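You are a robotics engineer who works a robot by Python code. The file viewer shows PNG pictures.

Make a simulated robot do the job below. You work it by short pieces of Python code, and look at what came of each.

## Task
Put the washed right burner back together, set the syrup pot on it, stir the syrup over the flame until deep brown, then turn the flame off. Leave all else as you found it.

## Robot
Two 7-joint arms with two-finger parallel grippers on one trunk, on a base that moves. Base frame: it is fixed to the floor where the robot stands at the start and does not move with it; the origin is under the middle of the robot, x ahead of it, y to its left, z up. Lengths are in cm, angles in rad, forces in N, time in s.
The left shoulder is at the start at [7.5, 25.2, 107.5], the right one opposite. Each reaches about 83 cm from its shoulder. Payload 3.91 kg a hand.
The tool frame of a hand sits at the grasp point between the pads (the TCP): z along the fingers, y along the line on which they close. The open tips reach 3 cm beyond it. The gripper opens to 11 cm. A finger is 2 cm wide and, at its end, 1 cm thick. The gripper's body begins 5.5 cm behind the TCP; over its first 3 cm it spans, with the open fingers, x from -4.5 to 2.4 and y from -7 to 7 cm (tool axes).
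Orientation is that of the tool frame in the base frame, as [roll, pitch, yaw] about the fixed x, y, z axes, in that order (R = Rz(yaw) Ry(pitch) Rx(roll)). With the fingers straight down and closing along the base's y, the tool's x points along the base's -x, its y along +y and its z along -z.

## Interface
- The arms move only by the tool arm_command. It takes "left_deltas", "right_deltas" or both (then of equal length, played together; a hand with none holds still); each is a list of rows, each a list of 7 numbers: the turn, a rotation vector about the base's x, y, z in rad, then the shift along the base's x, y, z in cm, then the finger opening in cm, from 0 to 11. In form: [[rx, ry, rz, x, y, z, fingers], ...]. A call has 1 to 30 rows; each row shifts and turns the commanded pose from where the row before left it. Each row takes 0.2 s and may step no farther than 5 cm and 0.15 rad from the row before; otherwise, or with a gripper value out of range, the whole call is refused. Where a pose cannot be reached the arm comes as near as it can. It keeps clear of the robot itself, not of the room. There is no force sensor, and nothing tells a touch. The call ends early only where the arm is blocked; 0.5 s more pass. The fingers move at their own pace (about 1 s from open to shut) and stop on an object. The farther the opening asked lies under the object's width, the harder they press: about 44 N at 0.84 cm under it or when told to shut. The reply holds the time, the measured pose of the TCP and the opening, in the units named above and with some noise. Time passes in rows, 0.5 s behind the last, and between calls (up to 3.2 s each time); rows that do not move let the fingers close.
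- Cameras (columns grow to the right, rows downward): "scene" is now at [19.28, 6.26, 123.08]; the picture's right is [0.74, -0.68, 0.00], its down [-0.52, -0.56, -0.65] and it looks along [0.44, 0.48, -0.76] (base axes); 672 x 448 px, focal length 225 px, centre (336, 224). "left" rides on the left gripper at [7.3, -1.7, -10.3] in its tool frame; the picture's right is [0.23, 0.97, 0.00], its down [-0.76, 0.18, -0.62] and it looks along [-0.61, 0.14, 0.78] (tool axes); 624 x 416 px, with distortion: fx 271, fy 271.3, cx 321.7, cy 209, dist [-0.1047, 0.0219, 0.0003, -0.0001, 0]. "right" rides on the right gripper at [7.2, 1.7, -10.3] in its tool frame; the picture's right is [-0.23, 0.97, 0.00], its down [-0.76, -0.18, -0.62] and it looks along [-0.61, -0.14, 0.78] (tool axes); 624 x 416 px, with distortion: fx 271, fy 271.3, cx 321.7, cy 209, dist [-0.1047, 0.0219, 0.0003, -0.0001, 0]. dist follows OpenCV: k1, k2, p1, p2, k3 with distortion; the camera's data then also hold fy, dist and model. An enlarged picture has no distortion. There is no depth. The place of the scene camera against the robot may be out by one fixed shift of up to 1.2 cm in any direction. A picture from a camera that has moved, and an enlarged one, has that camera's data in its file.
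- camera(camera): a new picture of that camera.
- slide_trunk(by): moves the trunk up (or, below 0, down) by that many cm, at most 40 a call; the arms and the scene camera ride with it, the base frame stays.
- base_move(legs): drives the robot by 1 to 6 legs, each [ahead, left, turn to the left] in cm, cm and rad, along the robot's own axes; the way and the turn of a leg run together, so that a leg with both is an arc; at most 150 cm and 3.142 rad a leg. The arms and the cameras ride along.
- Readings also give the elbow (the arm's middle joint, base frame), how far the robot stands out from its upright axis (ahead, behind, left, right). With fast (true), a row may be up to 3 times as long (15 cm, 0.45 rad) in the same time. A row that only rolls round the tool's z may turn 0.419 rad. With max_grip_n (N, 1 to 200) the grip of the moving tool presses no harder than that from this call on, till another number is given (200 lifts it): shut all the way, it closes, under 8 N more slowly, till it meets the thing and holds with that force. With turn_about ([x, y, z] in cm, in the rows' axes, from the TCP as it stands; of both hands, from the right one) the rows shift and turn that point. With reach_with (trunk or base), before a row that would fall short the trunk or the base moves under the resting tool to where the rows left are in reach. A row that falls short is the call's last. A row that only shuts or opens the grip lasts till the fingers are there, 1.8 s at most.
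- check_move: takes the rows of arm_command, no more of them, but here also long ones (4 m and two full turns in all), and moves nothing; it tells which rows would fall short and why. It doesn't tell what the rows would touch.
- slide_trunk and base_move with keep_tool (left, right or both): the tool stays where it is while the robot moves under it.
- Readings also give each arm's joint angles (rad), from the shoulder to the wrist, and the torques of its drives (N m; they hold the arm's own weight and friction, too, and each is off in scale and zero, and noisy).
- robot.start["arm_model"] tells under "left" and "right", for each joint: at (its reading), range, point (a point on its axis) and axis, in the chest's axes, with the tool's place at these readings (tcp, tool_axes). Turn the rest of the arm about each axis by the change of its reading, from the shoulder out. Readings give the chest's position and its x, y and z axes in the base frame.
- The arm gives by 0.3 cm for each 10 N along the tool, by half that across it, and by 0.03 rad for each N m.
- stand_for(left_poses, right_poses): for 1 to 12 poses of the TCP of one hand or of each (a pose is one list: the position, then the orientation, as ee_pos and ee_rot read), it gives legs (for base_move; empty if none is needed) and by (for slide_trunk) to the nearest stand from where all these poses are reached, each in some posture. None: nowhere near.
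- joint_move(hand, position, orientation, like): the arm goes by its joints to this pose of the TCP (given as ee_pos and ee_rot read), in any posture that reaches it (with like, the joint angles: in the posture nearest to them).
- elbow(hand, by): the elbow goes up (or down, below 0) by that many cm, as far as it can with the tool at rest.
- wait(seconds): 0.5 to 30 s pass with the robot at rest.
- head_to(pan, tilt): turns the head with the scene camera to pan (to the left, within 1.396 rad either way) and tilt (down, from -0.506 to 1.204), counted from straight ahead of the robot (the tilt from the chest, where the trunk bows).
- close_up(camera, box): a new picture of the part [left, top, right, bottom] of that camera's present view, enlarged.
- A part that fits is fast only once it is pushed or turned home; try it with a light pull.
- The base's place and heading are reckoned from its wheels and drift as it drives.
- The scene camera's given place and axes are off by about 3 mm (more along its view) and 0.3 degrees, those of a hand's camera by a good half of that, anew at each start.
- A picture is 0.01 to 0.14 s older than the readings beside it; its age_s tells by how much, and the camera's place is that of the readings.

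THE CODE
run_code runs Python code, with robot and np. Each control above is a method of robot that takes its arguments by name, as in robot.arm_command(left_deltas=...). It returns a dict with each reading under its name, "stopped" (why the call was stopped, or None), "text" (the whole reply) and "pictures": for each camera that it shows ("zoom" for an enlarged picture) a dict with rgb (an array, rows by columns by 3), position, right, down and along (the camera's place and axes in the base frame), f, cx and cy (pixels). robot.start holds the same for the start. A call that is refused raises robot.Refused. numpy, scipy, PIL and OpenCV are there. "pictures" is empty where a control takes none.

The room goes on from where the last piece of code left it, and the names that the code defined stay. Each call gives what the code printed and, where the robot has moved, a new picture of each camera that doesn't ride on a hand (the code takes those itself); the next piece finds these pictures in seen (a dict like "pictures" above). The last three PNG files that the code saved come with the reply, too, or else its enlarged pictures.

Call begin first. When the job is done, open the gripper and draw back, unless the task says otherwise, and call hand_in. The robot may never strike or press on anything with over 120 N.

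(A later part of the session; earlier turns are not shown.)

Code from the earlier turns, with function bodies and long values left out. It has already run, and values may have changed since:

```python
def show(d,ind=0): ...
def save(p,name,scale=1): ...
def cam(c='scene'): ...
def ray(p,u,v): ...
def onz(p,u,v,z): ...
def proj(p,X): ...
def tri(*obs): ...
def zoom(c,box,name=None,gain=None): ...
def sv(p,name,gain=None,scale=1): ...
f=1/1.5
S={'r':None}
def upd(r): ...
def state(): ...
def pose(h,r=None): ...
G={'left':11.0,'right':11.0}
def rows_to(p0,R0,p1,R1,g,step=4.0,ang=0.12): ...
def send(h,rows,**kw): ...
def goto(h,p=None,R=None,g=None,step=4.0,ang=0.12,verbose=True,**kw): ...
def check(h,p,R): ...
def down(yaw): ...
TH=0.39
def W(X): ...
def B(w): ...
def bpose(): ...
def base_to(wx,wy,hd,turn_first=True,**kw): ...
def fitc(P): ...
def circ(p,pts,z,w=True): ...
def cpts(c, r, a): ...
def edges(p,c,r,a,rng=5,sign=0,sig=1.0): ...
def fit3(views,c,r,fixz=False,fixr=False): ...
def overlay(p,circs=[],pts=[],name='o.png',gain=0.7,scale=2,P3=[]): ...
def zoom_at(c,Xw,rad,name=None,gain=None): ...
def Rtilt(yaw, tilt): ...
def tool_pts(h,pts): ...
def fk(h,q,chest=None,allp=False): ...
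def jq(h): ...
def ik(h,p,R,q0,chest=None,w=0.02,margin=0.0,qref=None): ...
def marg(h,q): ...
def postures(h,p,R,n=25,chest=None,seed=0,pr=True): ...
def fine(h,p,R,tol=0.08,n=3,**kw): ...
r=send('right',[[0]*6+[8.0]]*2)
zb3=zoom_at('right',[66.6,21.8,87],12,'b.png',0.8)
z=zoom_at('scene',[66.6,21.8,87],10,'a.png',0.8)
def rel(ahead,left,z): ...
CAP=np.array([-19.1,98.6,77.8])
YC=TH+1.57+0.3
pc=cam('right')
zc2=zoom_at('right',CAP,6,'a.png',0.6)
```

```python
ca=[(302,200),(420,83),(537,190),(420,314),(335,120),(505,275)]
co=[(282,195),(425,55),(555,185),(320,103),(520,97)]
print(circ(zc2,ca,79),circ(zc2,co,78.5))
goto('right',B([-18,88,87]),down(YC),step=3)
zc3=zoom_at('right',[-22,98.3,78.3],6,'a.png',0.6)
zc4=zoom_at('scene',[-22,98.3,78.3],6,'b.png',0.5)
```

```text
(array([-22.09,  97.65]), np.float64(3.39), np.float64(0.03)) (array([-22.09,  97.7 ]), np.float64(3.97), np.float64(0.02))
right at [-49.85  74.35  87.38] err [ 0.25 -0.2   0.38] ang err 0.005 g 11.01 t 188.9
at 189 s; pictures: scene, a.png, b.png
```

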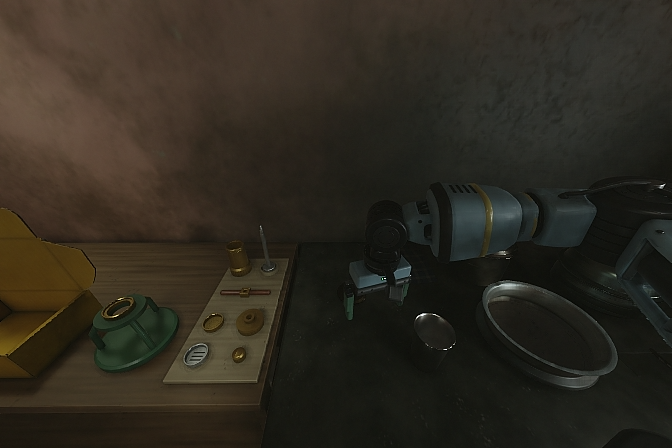

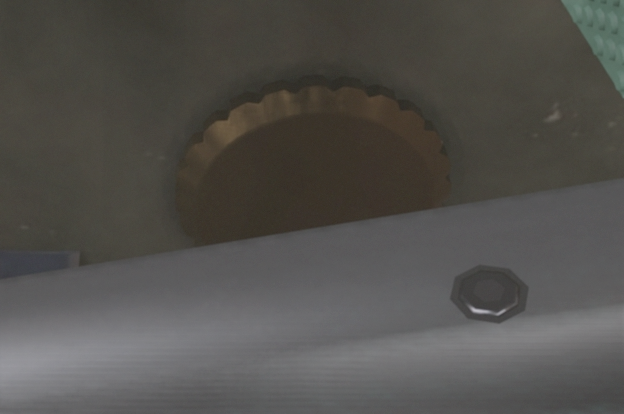

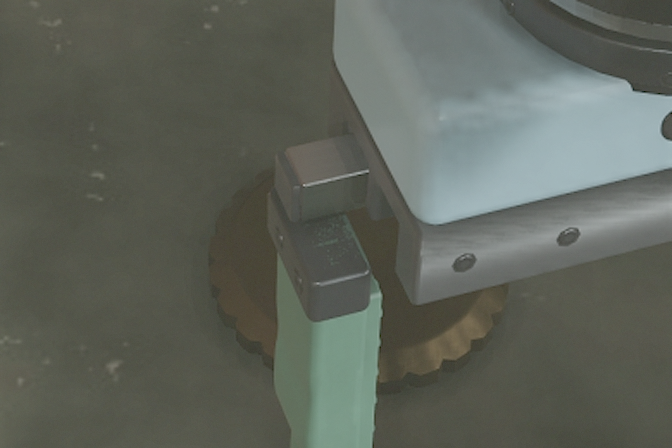

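```python
cb=[(196,195),(230,145),(315,113),(400,137),(432,180)]
print('top',fit3([(zc2,ca),(zc3,cb)],[-22.1,97.7,79],3.4))
cob=[(176,190),(215,125),(315,86),(400,106),(449,170)]
print('out',fit3([(zc2,co),(zc3,cob)],[-22.1,97.7,78.5],4))
print('cloth',W(tri((zc2,191,285),(zc3,81,250))[0]))
```

```text
top (array([-22.03,  97.69,  78.98]), np.float64(3.40061045627229), 0.03165596968039708)
out (array([-22.05,  97.68,  78.56]), np.float64(3.9562132075735668), 0.03559078693141027)
cloth [-15.19 101.11  77.85]
at 189 s; pictures: none, as the robot has not moved
```

```python
CAP=np.array([-22.0,97.7,77.8])
goto('right',B(CAP+[0,0,8]),down(YC),step=3,g=10.2)
goto('right',B(CAP+[0,0,4.5]),down(YC),step=1.5)
fine('right',B(CAP+[0,0,4.5]),down(YC),tol=0.12)
goto('right',B(CAP+[0,0,3.2]),down(YC),step=0.5)
print(S['r']['right_joint torques'])
zoom('right',[190,50,470,280],'a.png',0.6)
G['right']=0
r=send('right',[[0]*6+[0]],max_grip_n=25); print(r['right_gripper_width'],W(pose('right')[0]))
r=send('right',[[0,0,0,0,0,1,0]]*4); print(r['right_gripper_width'])
zcap=zoom('right',[190,50,470,280],'b.png',0.6)
```

```text
right at [-57.74  82.    85.76] err [-0.25  0.   -0.04] ang err 0.005 g 10.23 t 190.2
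right at [-57.38  81.99  82.19] err [ 0.11 -0.01 -0.11] ang err 0.007 g 10.23 t 191.3
right fine W [-21.93  97.64  82.35] err [ 0.07 -0.06  0.05] ang 0.006 g 10.23 t 193.0
right at [-57.63  82.03  81.11] err [-0.14  0.03  0.11] ang err 0.004 g 10.23 t 194.1
[20.54, -0.67, 7.2, -0.21, -0.13, 0.2, 0.07]
7.89 [-22.09  97.78  81.08]
5.62
at 198 s; pictures: scene, a.png, b.png
```

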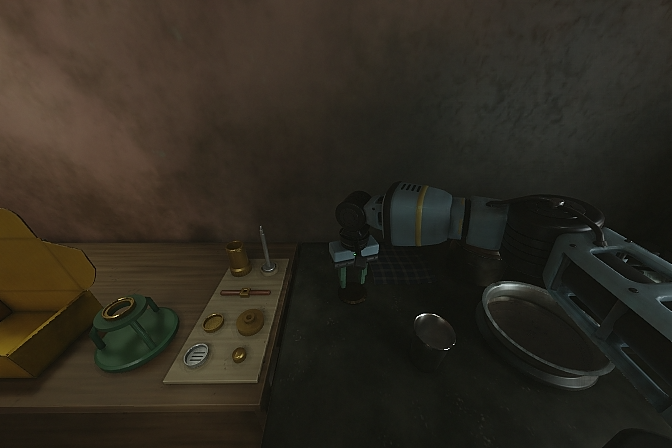

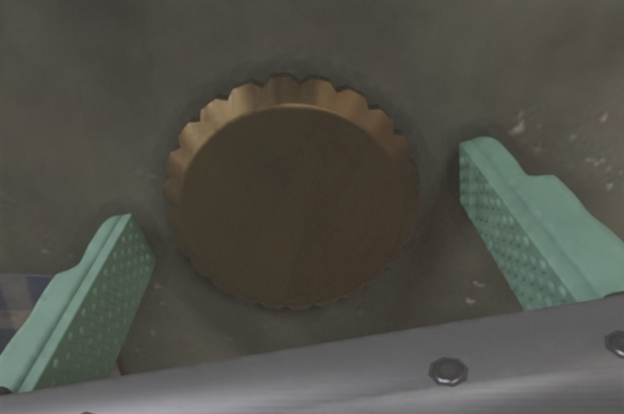

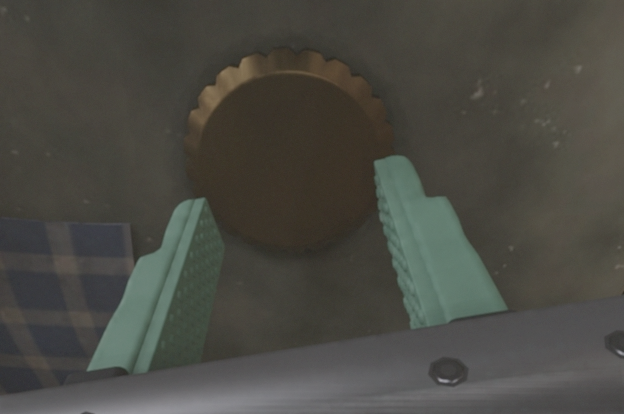

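```python
print(circ(zcap,[(199,160),(290,71),(383,155),(290,248),(225,100),(355,215)],79))
goto('right',g=10.2)
r=send('right',[[0]*6+[10.2]]); print(r['right_gripper_width'])
goto('right',B(CAP+[0,0,4.0]),down(YC),step=1)
fine('right',B(CAP+[0,0,4.0]),down(YC),tol=0.12)
for i in range(7):
    r=send('right',[[0,0,0,0,0,-0.2,10.2]])
    print(W(pose('right')[0]),r['right_joint torques'])
zoom('right',[190,50,470,280],'a.png',0.6)
```

```text
(array([-21.88,  97.63]), np.float64(3.38), np.float64(0.17))
right at [-57.61  81.94  85.01] err [0. 0. 0.] ang err 0.000 g 10.22 t 200.7
10.22
right at [-57.43  82.15  81.7 ] err [ 0.06  0.15 -0.1 ] ang err 0.007 g 10.22 t 202.2
right fine W [-21.93  97.79  81.76] err [ 0.07  0.09 -0.04] ang 0.007 g 10.22 t 203.7
[-22.09  97.8   81.47] [20.93, 0.16, 7.36, -1.14, -0.11, 0.11, 0.09]
[-22.06  97.88  81.33] [21.02, 0.26, 7.19, -0.88, -0.1, 0.18, 0.09]
[-22.14  97.75  81.14] [20.69, 0.19, 7.35, -0.79, -0.06, 0.17, 0.02]
[-22.2   97.83  80.97] [20.63, 0.38, 7.02, -0.95, -0.14, 0.2, 0.03]
[-22.21  97.82  80.96] [18.33, -0.35, 5.29, -1.08, -0.16, 0.11, 0.09]
[-22.21  97.84  80.95] [17.65, 0.33, 5.52, -1.1, -0.57, 0.6, 0.04]
[-22.22  97.84  80.95] [15.57, 0.56, 4.56, -1.12, -0.46, 1.08, 0.02]
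at 208 s; pictures: scene, a.png
```

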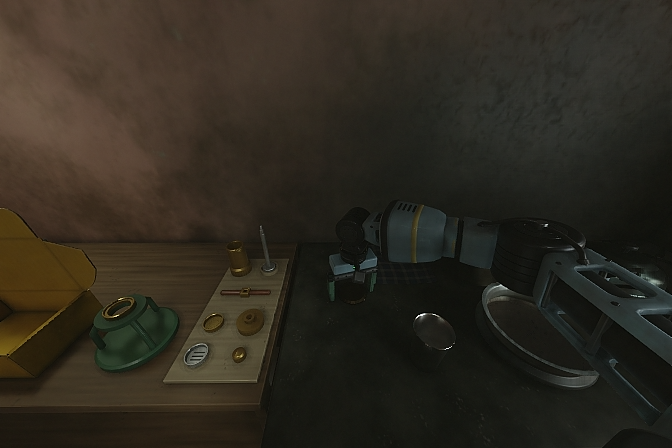

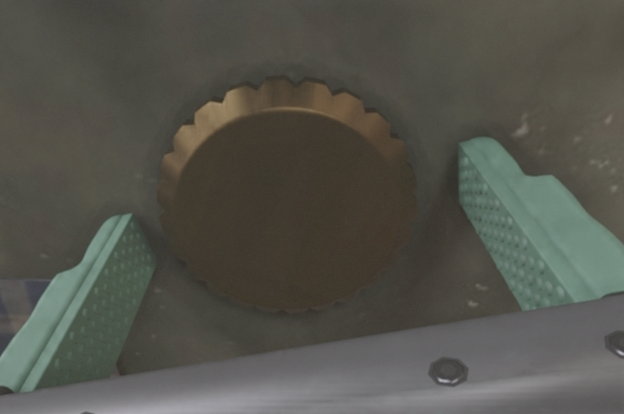

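```python
r=send('right',[[0,0,0,0.05,-0.05,0.62,10.2]]); print(W(pose('right')[0]),r['right_joint torques'])
r=send('right',[[0]*6+[0]],max_grip_n=35); print(r['right_gripper_width'],W(pose('right')[0]),r['t'])
G['right']=0
for i in range(2):
    r=upd(robot.wait(seconds=1)); print(r['right_gripper_width'],W(pose('right')[0]),r['t'])
zoom('right',[190,50,470,280],'a.png',0.6)
r=send('right',[[0,0,0,0,0,0.4,0]]*4); print(r['right_gripper_width'],W(pose('right')[0]))
zcap=zoom('right',[190,50,470,280],'b.png',0.6)
```

```text
[-22.03  97.8   80.97] [20.48, -0.12, 7.19, -0.36, -0.14, 0.19, 0.08]
7.9 [-22.02  97.77  80.98] 209.0
7.9 [-22.02  97.77  80.98] 210.0
7.9 [-22.02  97.78  80.98] 211.0
7.9 [-22.09  97.88  82.61]
at 212 s; pictures: scene, a.png, b.png
```

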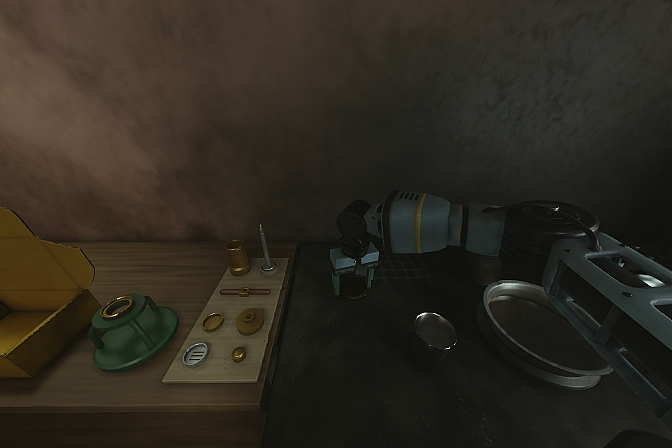

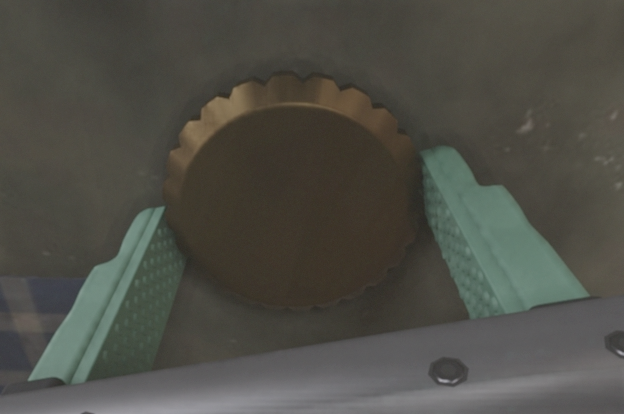

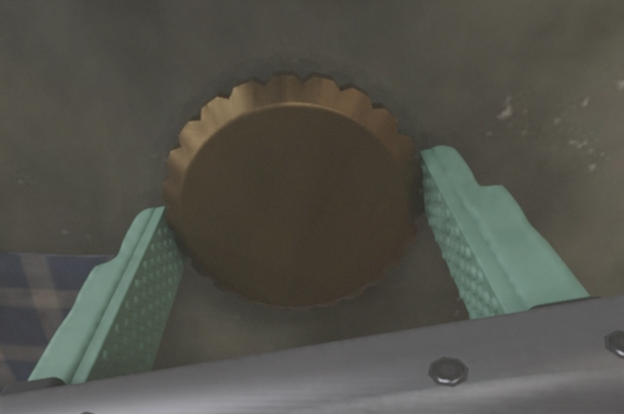

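```python
def toolcirc(h,p,pts,dz):
    p0,R0=pose(h); out=[]
    for u,v in pts:
        o,d=ray(p,u,v); o=R0.inv().apply(o-p0); d=R0.inv().apply(d); out.append(o+d*(dz-o[2])/d[2])
    return fitc(out)
a0=zcap['rgb'].astype(float)
r=upd(robot.wait(seconds=8))
r=send('right',[[0,0,0,2,0,0,0],[0,0,0,-2,0,1,0],[0,0,0,0,2,-1,0],[0,0,0,0,-2,0,0]]*2); print(r['right_gripper_width'],W(pose('right')[0]))
zcap2=zoom('right',[190,50,470,280],'b.png',0.6)
sv(np.hstack([zcap['rgb'][50:330,140:450],zcap2['rgb'][50:330,140:450]]),'a.png',0.6,2)
```

```text
7.9 [-21.79  99.2   82.78]
at 221 s; pictures: scene, b.png, a.png
```

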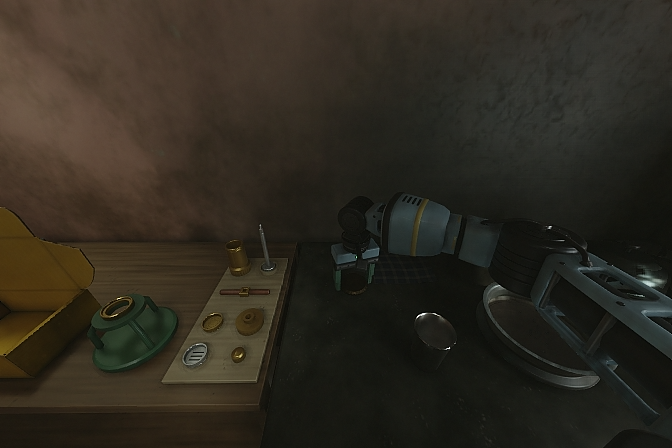

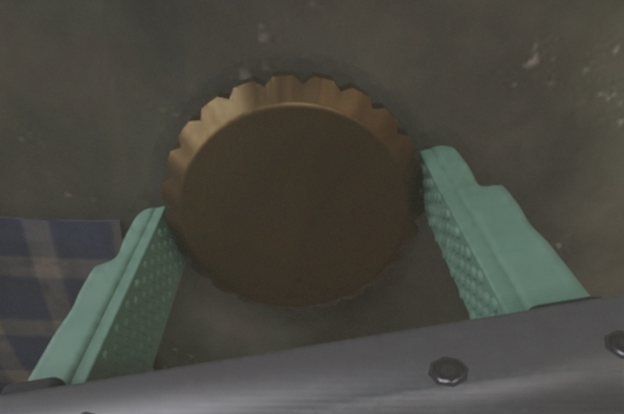

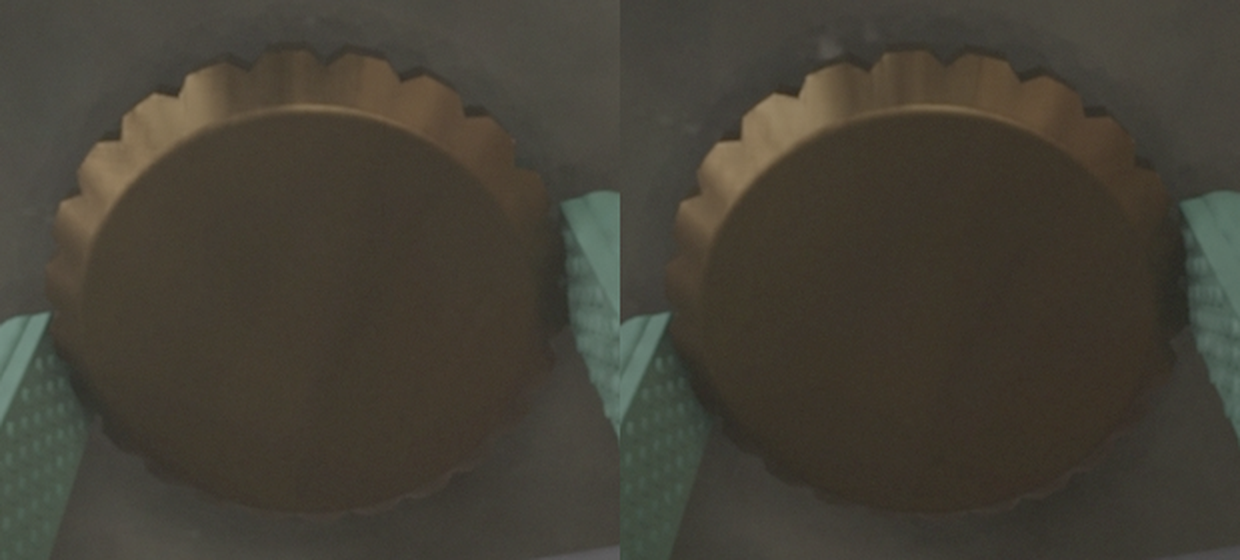

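```python
goto('right',B([-21,97,95]),down(YC),step=2.5)
goto('right',rel(45,-32,106),down(bpose()[2]-0.3),step=2.5)
print(S['r']['right_gripper_width'])
base_to(-4,25,TH+0.5)
robot.head_to(pan=-0.5,tilt=0.6)
zcap3=zoom('right',[190,50,470,280],'b.png',0.7)
zb1=zoom_at('scene',[66.6,21.8,87],10,'a.png',0.8)
```

```text
right at [-55.8   81.74  94.96] err [ 0.5   0.01 -0.04] ang err 0.002 g 7.9 t 222.6
right at [-39.71  75.96 106.28] err [0.02 0.04 0.28] ang err 0.008 g 7.9 t 224.8
7.9
base W [-4.46 24.73] hd 0.884 t 230.3
at 231 s; pictures: scene, b.png, a.png
```

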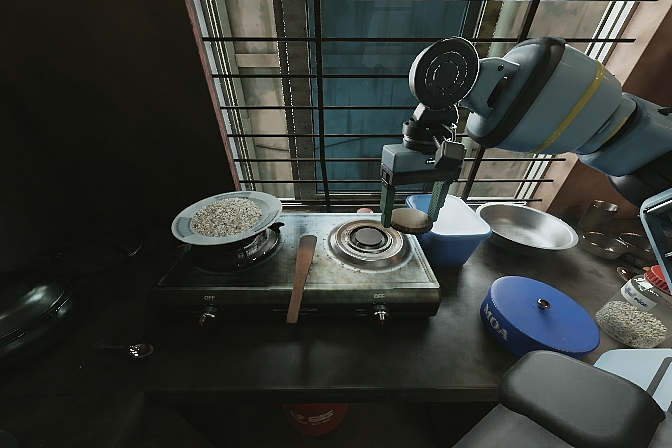

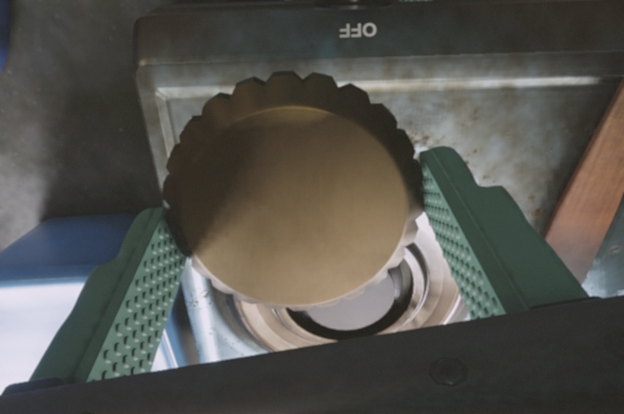

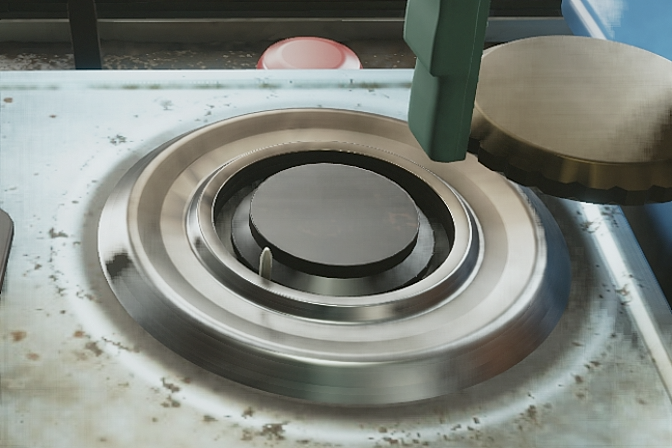

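```python
base_to(2,25,TH+0.5)
goto('right',B([70,21.7,101]),down(TH),step=2.5)
pb=cam('right'); sv(pb,'a.png',0.8,1.5)
zb2=zoom_at('right',[66.6,21.8,87.5],6.5,'b.png',0.8)
```

```text
base W [ 1.74 25.33] hd 0.892 t 233.2
right at [ 56.48  46.79 101.12] err [-0.01  0.11  0.12] ang err 0.005 g 7.9 t 235.0
at 235 s; pictures: scene, a.png, b.png
```

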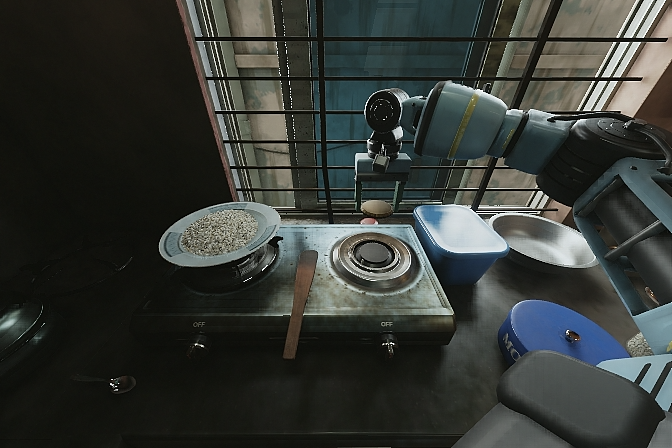

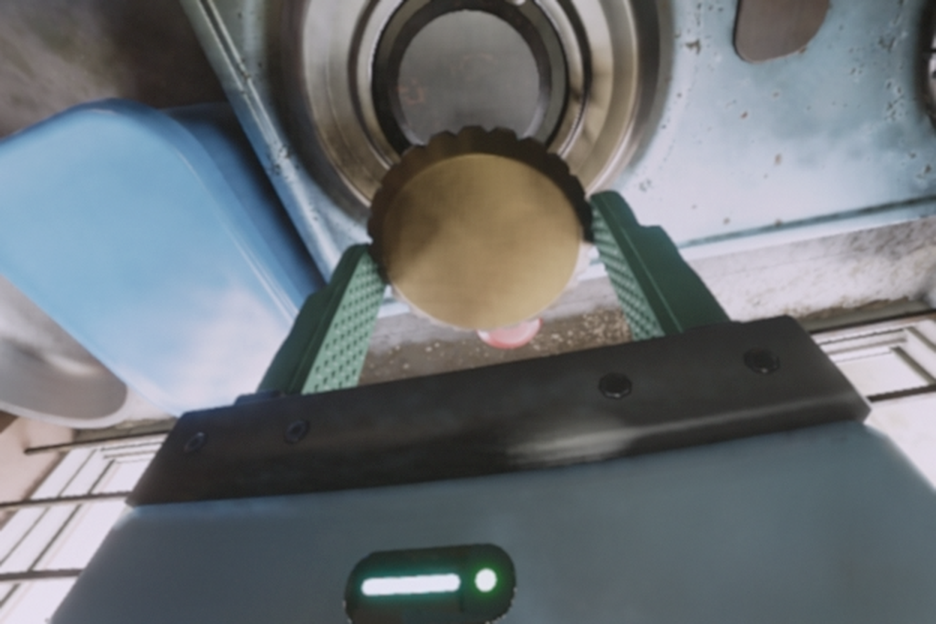

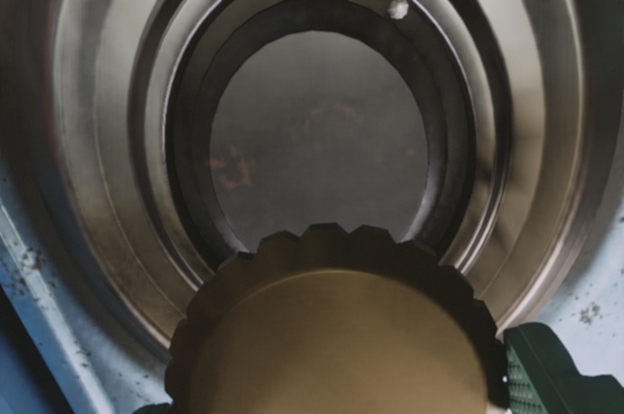

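```python
tb_=[(210,150),(240,67),(315,30),(390,62),(428,160),(415,218),(228,222)]
cB,rB,e=circ(zb2,tb_,87.85); print(cB,rB,e)
zcap3=zoom('right',[190,50,470,280])
tcp=W(pose('right')[0]); print(tcp)
cC,rC,e=circ(zcap3,[(181,205),(290,103),(404,195),(295,307),(215,135),(375,268)],tcp[2]-1.97); print(cC,rC,e)
off=cC-tcp[:2]; print(off)
T=np.r_[cB-off,92.0]
goto('right',B(T),down(TH),step=2)
fine('right',B(T),down(TH))
zb3=zoom('right',[190,50,470,280],'b.png',0.8)
z=zoom_at('scene',[66.6,21.8,88.5],7,'a.png',0.8)
```

```text
[66.36 21.99] 3.71 0.02
[ 70.03  21.8  101.12]
[69.66 21.86] 3.36 0.12
[-0.37  0.05]
right at [53.58 45.8  91.91] err [ 0.2   0.14 -0.09] ang err 0.004 g 7.9 t 237.3
right fine W [66.64 22.06 91.91] err [-0.09  0.12 -0.09] ang 0.003 g 7.9 t 238.9
at 239 s; pictures: scene, b.png, a.png
```

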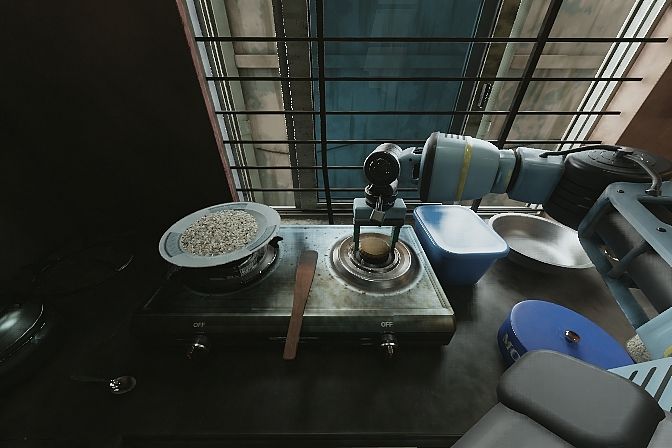

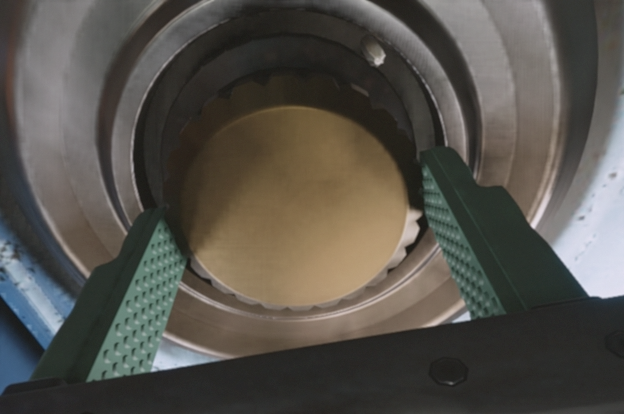

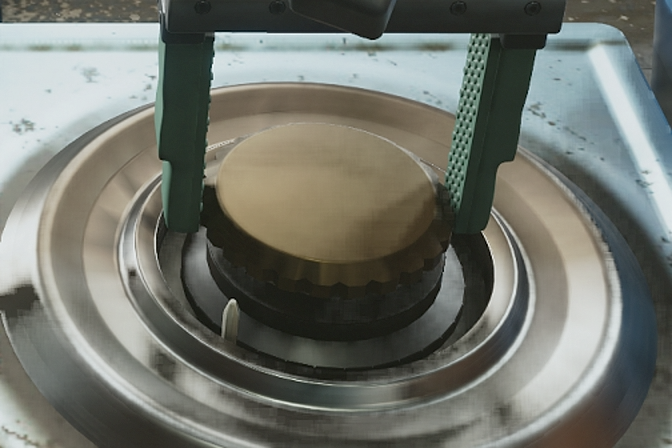

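```python
def creep(h,dz,n,thr=0.5,verbose=True):
    z0=pose(h)[0][2]
    for i in range(n):
        r=send(h,[[0,0,0,0,0,dz,G[h]]])
        z1=pose(h)[0][2]
        if verbose: print(W(pose(h)[0]),r[h+'_joint torques'])
        if (z1-z0)/dz<thr*0.5: return True
        z0=z1
    return False
goto('right',B(np.r_[T[:2],91.5]),down(TH),step=0.5)
print(creep('right',-0.2,6))
zb3=zoom('right',[190,50,470,280],'b.png',0.8)
z=zoom_at('scene',[66.6,21.8,88.5],7,'a.png',0.8)
```

```text
right at [53.56 45.73 91.56] err [0.18 0.07 0.06] ang err 0.003 g 7.9 t 239.5
[66.8  21.94 91.31] [17.73, 2.17, 8.36, -1.25, -0.11, 0.17, 0.07]
[66.82 21.83 91.1 ] [17.66, 1.64, 8.51, -1.47, -0.07, 0.18, 0.06]
[66.75 21.97 90.86] [17.83, 2.29, 8.5, -1.57, -0.13, 0.17, 0.04]
[66.88 21.96 90.81] [16.0, 2.16, 7.39, -1.56, 0.04, 0.34, 0.01]
True
at 242 s; pictures: scene, b.png, a.png
```

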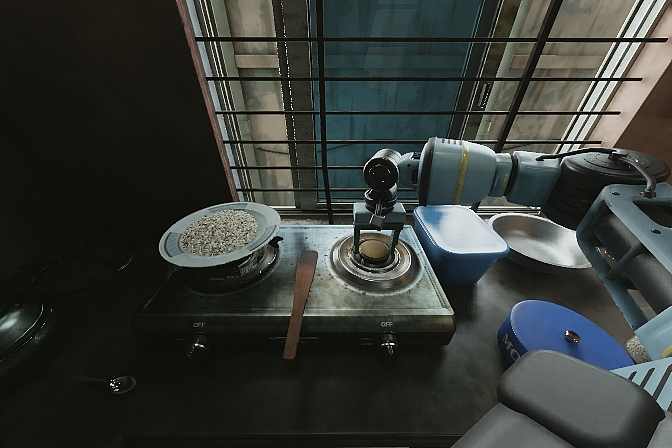

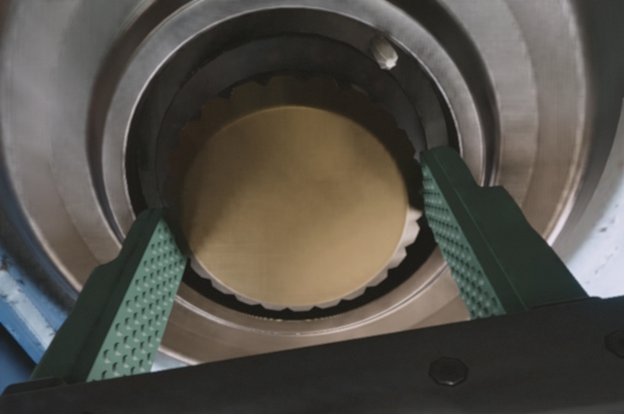

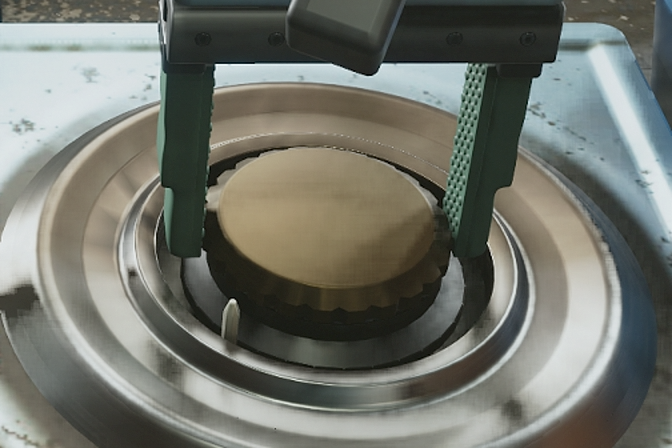

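```python
G['right']=9.0
r=send('right',[[0]*6+[9.0]]); print(r['right_gripper_width'])
r=send('right',[[0,0,0,0,0,1,9.0]]*3)
goto('right',B([65,22,99]),down(TH),step=2.5)
zb3=zoom_at('right',[66.4,22,88.5],7,'b.png',0.8)
z=zoom_at('scene',[66.6,21.8,88.5],7,'a.png',0.8)
```

```text
9.0
right at [51.77 44.93 99.16] err [ 0.02 -0.13  0.16] ang err 0.002 g 9.0 t 244.7
at 245 s; pictures: scene, b.png, a.png
```

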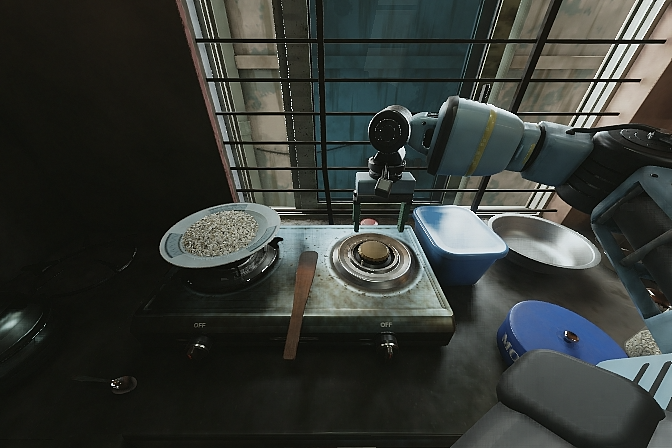

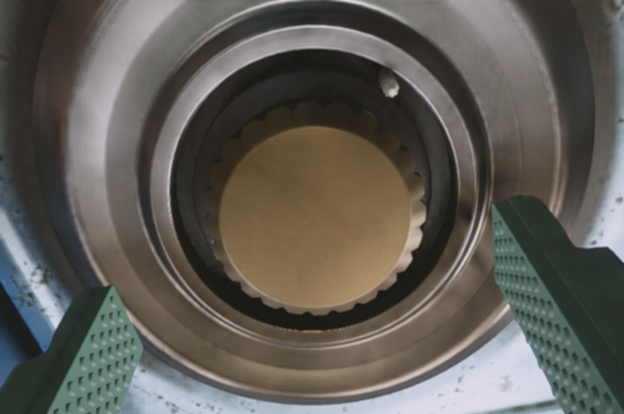

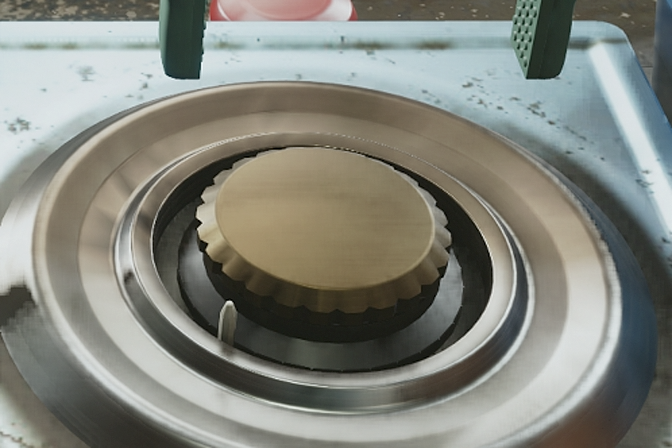

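```python
print('cap',circ(zb3,[(218,215),(315,126),(412,215),(315,308),(248,152),(385,278)],88.9),'flange',circ(zb3,[(193,200),(440,195),(315,68),(235,100)],86.6),'collar',circ(zb3,[(172,190),(315,49),(456,190),(315,330)],87.3))
BUR=np.array([66.4,22.0,86.0])
goto('right',rel(40,-35,108),down(bpose()[2]),g=11)
hd=bpose()[2]
goto('left',rel(38,32,105),Rtilt(hd+0.3,-0.35))
pbase=cam('left'); sv(pbase,'a.png',0.6,1.5)
print(S['r']['text'])
```

```text
cap (array([66.51, 22.05]), np.float64(3.4), np.float64(0.04)) flange (array([66.67, 22.11]), np.float64(4.75), np.float64(0.02)) collar (array([66.59, 22.02]), np.float64(5.34), np.float64(0.04))
right at [ 44.35  33.53 107.63] err [-0.01  0.27 -0.37] ang err 0.006 g 10.99 t 246.2
left at [ -8.75  73.75 105.07] err [ 0.29 -0.02  0.07] ang err 0.007 g 10.99 t 247.5
t: 247.5
left_ee_pos: [-8.75, 73.75, 105.07]
left_ee_rot: [3.14, -0.344, -1.952]
left_gripper_width: 10.99
left_joint angles: [0.201, 2.318, 0.435, 1.962, 2.489, -1.532, 0.855]
left_joint torques: [10.53, 7.46, 5.29, -3.13, 0.37, -0.14, -0.37]
left_elbow: [-34.53, 68.75, 129.13]
right_ee_pos: [44.35, 33.5, 107.64]
right_ee_rot: [3.137, -0.002, -2.245]
right_gripper_width: 10.99
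right_joint angles: [-0.414, 1.936, 1.466, 2.032, 1.991, -1.887, 0.88]
right_joint torques: [10.8, 5.41, 6.54, -2.85, 0.0, 0.19, 0.0]
right_elbow: [47.56, 4.76, 116.2]
left joints allow a turn about the tool's z of: [4.189, -2.269]
trunk travel left (down, up): [-34.2, 17.2]
robot x, y, heading: [-7.99, 24.1, 0.892]
stands out: [50.2, 30.8, 56.9, 62.2]
chest position: [-4.19, 28.52, 108.9]
chest axes: [[0.5365, 0.6661, -0.5181], [-0.7787, 0.6274, 0.0001], [0.3251, 0.4034, 0.8553]]
head pan, tilt: [-0.499, 0.6]
at 247 s; pictures: scene, a.png
```

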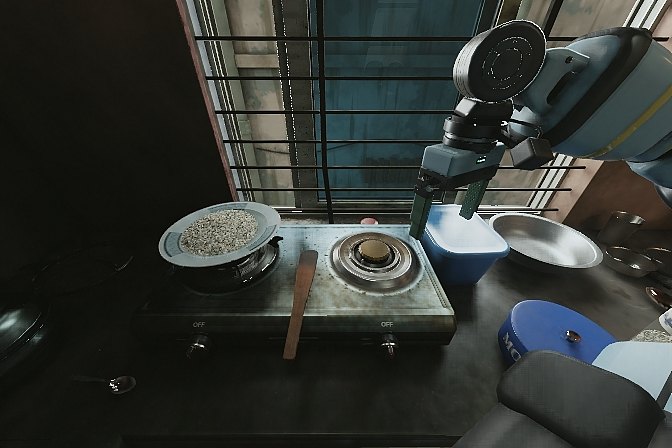

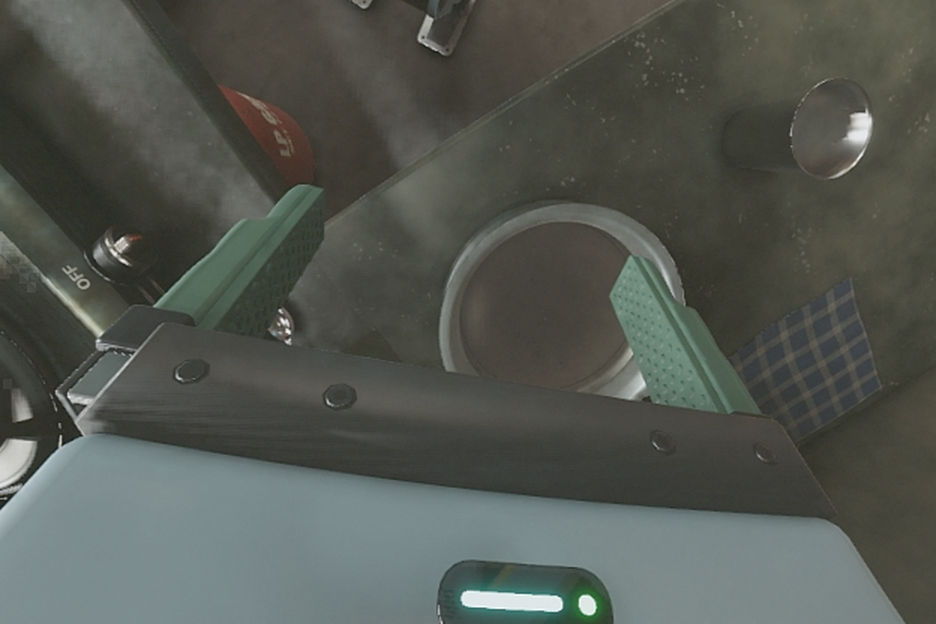

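```python
def torel(X):
    x,y,h=bpose(); d=np.array(X)[:2]-[x,y]; return np.array([d@[np.cos(h),np.sin(h)],d@[-np.sin(h),np.cos(h)],X[2]])
print(torel(onz(pbase,450*f,55*f,1)),torel(onz(pbase,418*f,40*f,1)),torel(onz(pbase,365*f,8*f,1)))
print('cyl',W(onz(pbase,315*f,170*f,5)))
goto('left',rel(38,32,102),Rtilt(hd+0.6,-0.8))
pbase2=cam('left'); sv(pbase2,'a.png',0.6,1.5)
def P6(w,R): return [float(x) for x in list(B(w))+list(R.as_euler('xyz'))]
for h in ('left','right'):
  for tilt in (0,0.5):
    print(h,tilt,robot.stand_for(**{h+'_poses':[P6([68,96,81],Rtilt(TH+0.8,tilt)),P6([66,94,98],Rtilt(TH+0.8,tilt))]})['text'])
```

```text
[ 9.31 15.14  1.  ] [10.21  6.4   1.  ] [10.07 -8.56  1.  ]
cyl [47.89 48.23  5.  ]
left at [ -9.12  73.95 101.68] err [-0.08  0.18 -0.32] ang err 0.006 g 10.99 t 249.0
left 0 legs: [[15.0, 7.5, 0.0], [0.0, 0.0, -1.047]]
by: 0.0
left 0.5 legs: [[15.0, 7.5, 0.0], [0.0, 0.0, -0.524]]
by: 0.0
right 0 legs: [[15.0, 15.0, 0.0], [0.0, 0.0, 1.571]]
by: 0.0
right 0.5 legs: [[15.0, 7.5, 0.0], [0.0, 0.0, 1.047]]
by: 0.0
at 249 s; pictures: scene, a.png
```

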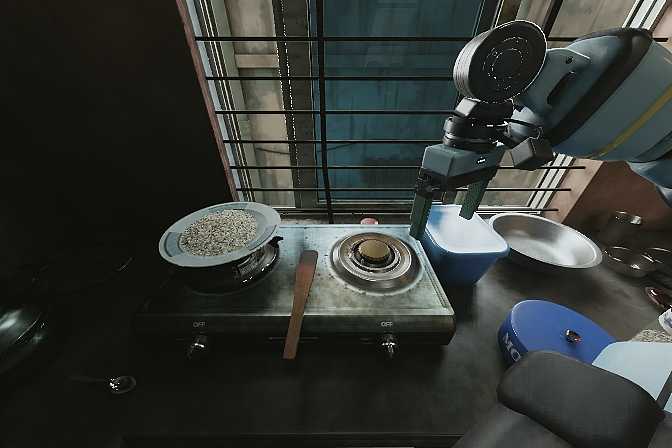

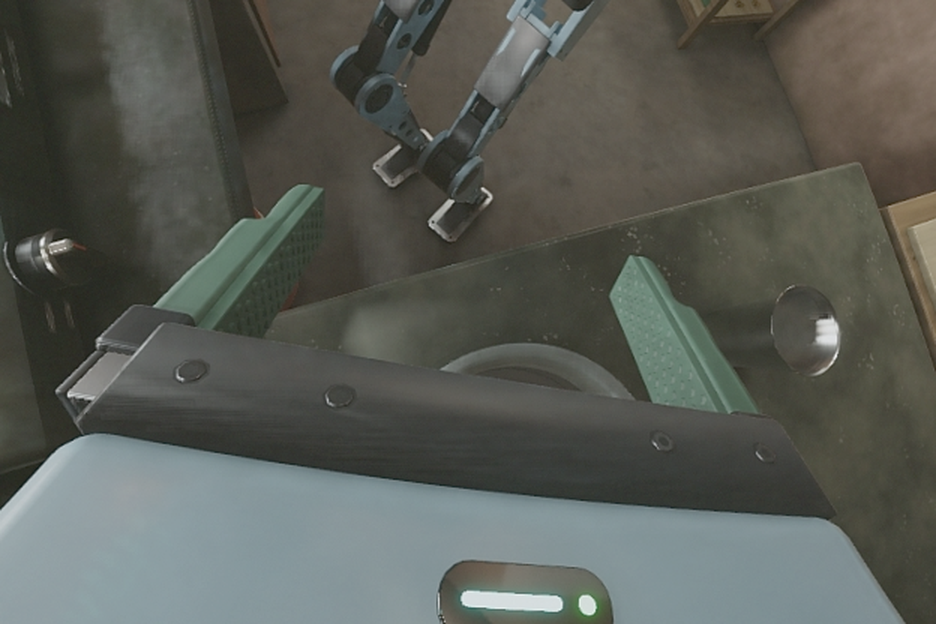

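```python
goto('left',rel(38,35,108),down(hd))
base_to(9,38,TH-0.2)
print(S['r']['text'])
robot.head_to(pan=0.95,tilt=0.45)
SUP=np.array([75,103,77.8])
ps=cam(); sv(ps,'a.png',0.5,1.5)
zs1=zoom_at('scene',SUP,12,'b.png',0.45)
```

```text
left at [-11.54  75.45 108.14] err [-0.16 -0.2   0.14] ang err 0.005 g 10.99 t 251.2
base W [ 9.07 37.55] hd 0.207 t 255.0
t: 255.0
left_ee_pos: [23.87, 80.1, 108.26]
left_ee_rot: [3.138, 0.001, -2.941]
left_gripper_width: 10.99
left_joint angles: [0.396, 2.1, 0.518, 2.098, 2.185, -1.574, 0.709]
left_joint torques: [7.99, 10.28, 5.91, -3.21, 0.15, -0.09, -0.27]
left_elbow: [-4.16, 93.27, 125.54]
right_ee_pos: [40.04, 12.17, 107.67]
right_ee_rot: [3.137, -0.004, -2.937]
right_gripper_width: 10.99
right_joint angles: [-0.414, 1.934, 1.464, 2.033, 1.991, -1.887, 0.878]
right_joint torques: [10.91, 5.69, 6.77, -2.72, -0.01, 0.18, -0.02]
right_elbow: [24.05, -11.88, 116.17]
trunk travel left (down, up): [-34.2, 17.2]
robot x, y, heading: [-5.89, 38.18, 0.207]
stands out: [45.3, 30.8, 61.2, 62.3]
chest position: [-0.45, 39.28, 108.89]
chest axes: [[0.8381, 0.1706, -0.5182], [-0.1989, 0.98, 0.0008], [0.5079, 0.1024, 0.8553]]
head pan, tilt: [-0.499, 0.6]
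at 257 s; pictures: scene, a.png, b.png
```

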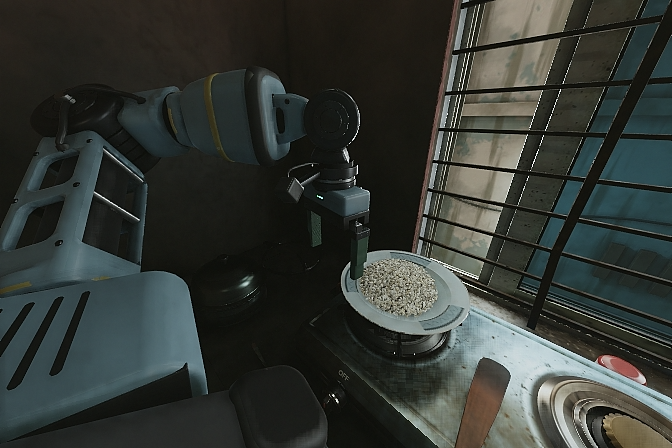

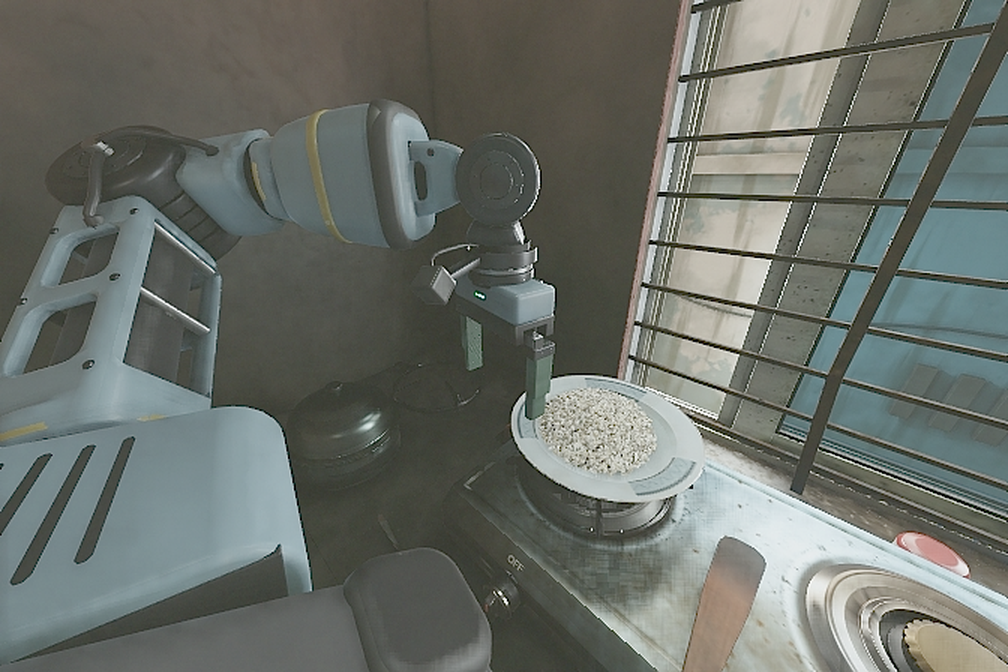

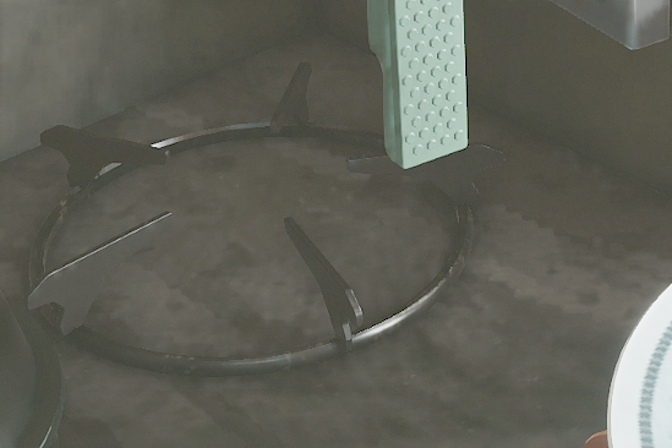

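```python
YS=TH+0.6
print(check('left',B([64,92,102]),down(YS)))
goto('left',B([64,92,102]),down(YS))
pq1=cam('left'); sv(pq1,'a.png',0.6,1.5)
zs2=zoom_at('left',SUP,14,'b.png',0.6)
print(S['r']['left_joint angles'],W(np.array(S['r']['left_elbow'])))
```

```text
every row is in reach
left at [ 24.02 109.71 101.74] err [-0.2   0.29 -0.26] ang err 0.004 g 10.99 t 259.1
[0.243, 1.93, 0.257, 1.302, 1.918, -1.599, 0.623] [ 33.32  90.35 118.78]
at 259 s; pictures: scene, a.png, b.png
```

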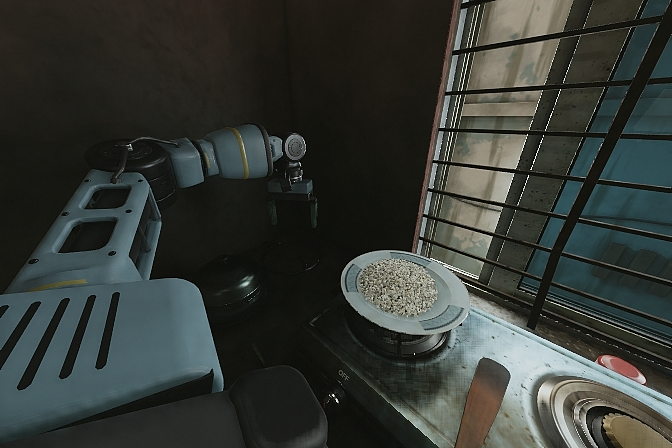

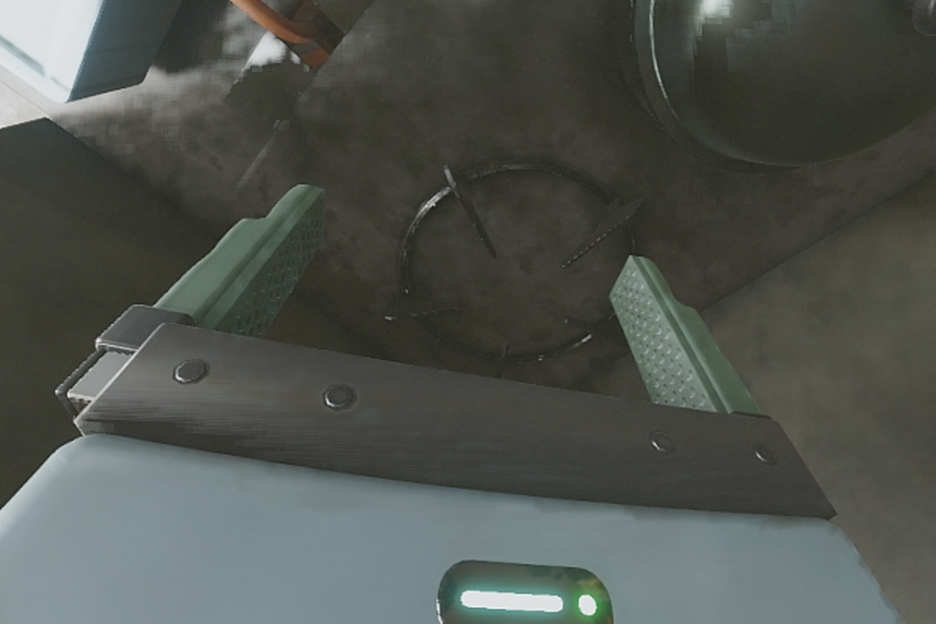

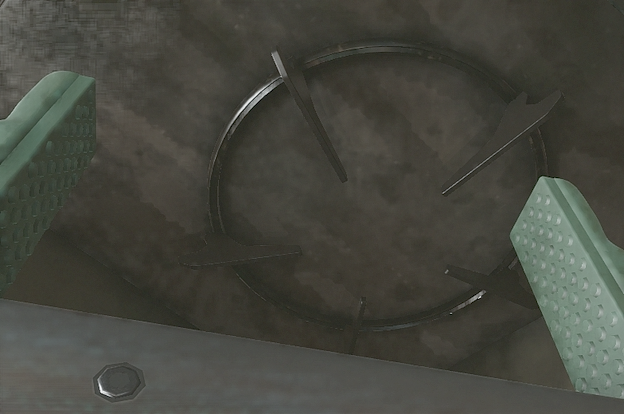

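```python
print(check('left',B([72,98,94]),down(YS)))
goto('left',B([72,98,94]),down(YS),step=3)
pq2=cam('left'); sv(pq2,'a.png',0.6,1.5)
zs3=zoom_at('left',SUP,12,'b.png',0.6)
print(S['r']['left_joint angles'],W(np.array(S['r']['left_elbow'])))
for nm,a,b in [('A',(345,181),(288,218)),('B',(443,194),(171,213)),('C',(447,270),(167,158)),('E',(301,252),(348,161))]:
    X,e=tri((zs2,*a),(zs1,*b)); print(nm,W(X),e)
zs4=zoom_at('scene',[62,100,86],18,'c.png',0.45)
```

```text
every row is in reach
left at [ 29.48 117.71  94.17] err [ 0.15 -0.3   0.17] ang err 0.006 g 10.99 t 260.6
[-0.546, 2.161, 0.506, 0.583, 2.265, -1.463, 0.213] [ 44.19  84.01 114.49]
A [ 70.41 100.91  81.48] [0.02, 0.02]
B [ 66.63 105.7   81.43] [0.09, 0.09]
C [ 70.29 111.56  80.6 ] [0.06, 0.06]
E [ 76.18 103.09  81.38] [0.07, 0.07]
at 261 s; pictures: scene, a.png, b.png, c.png
```

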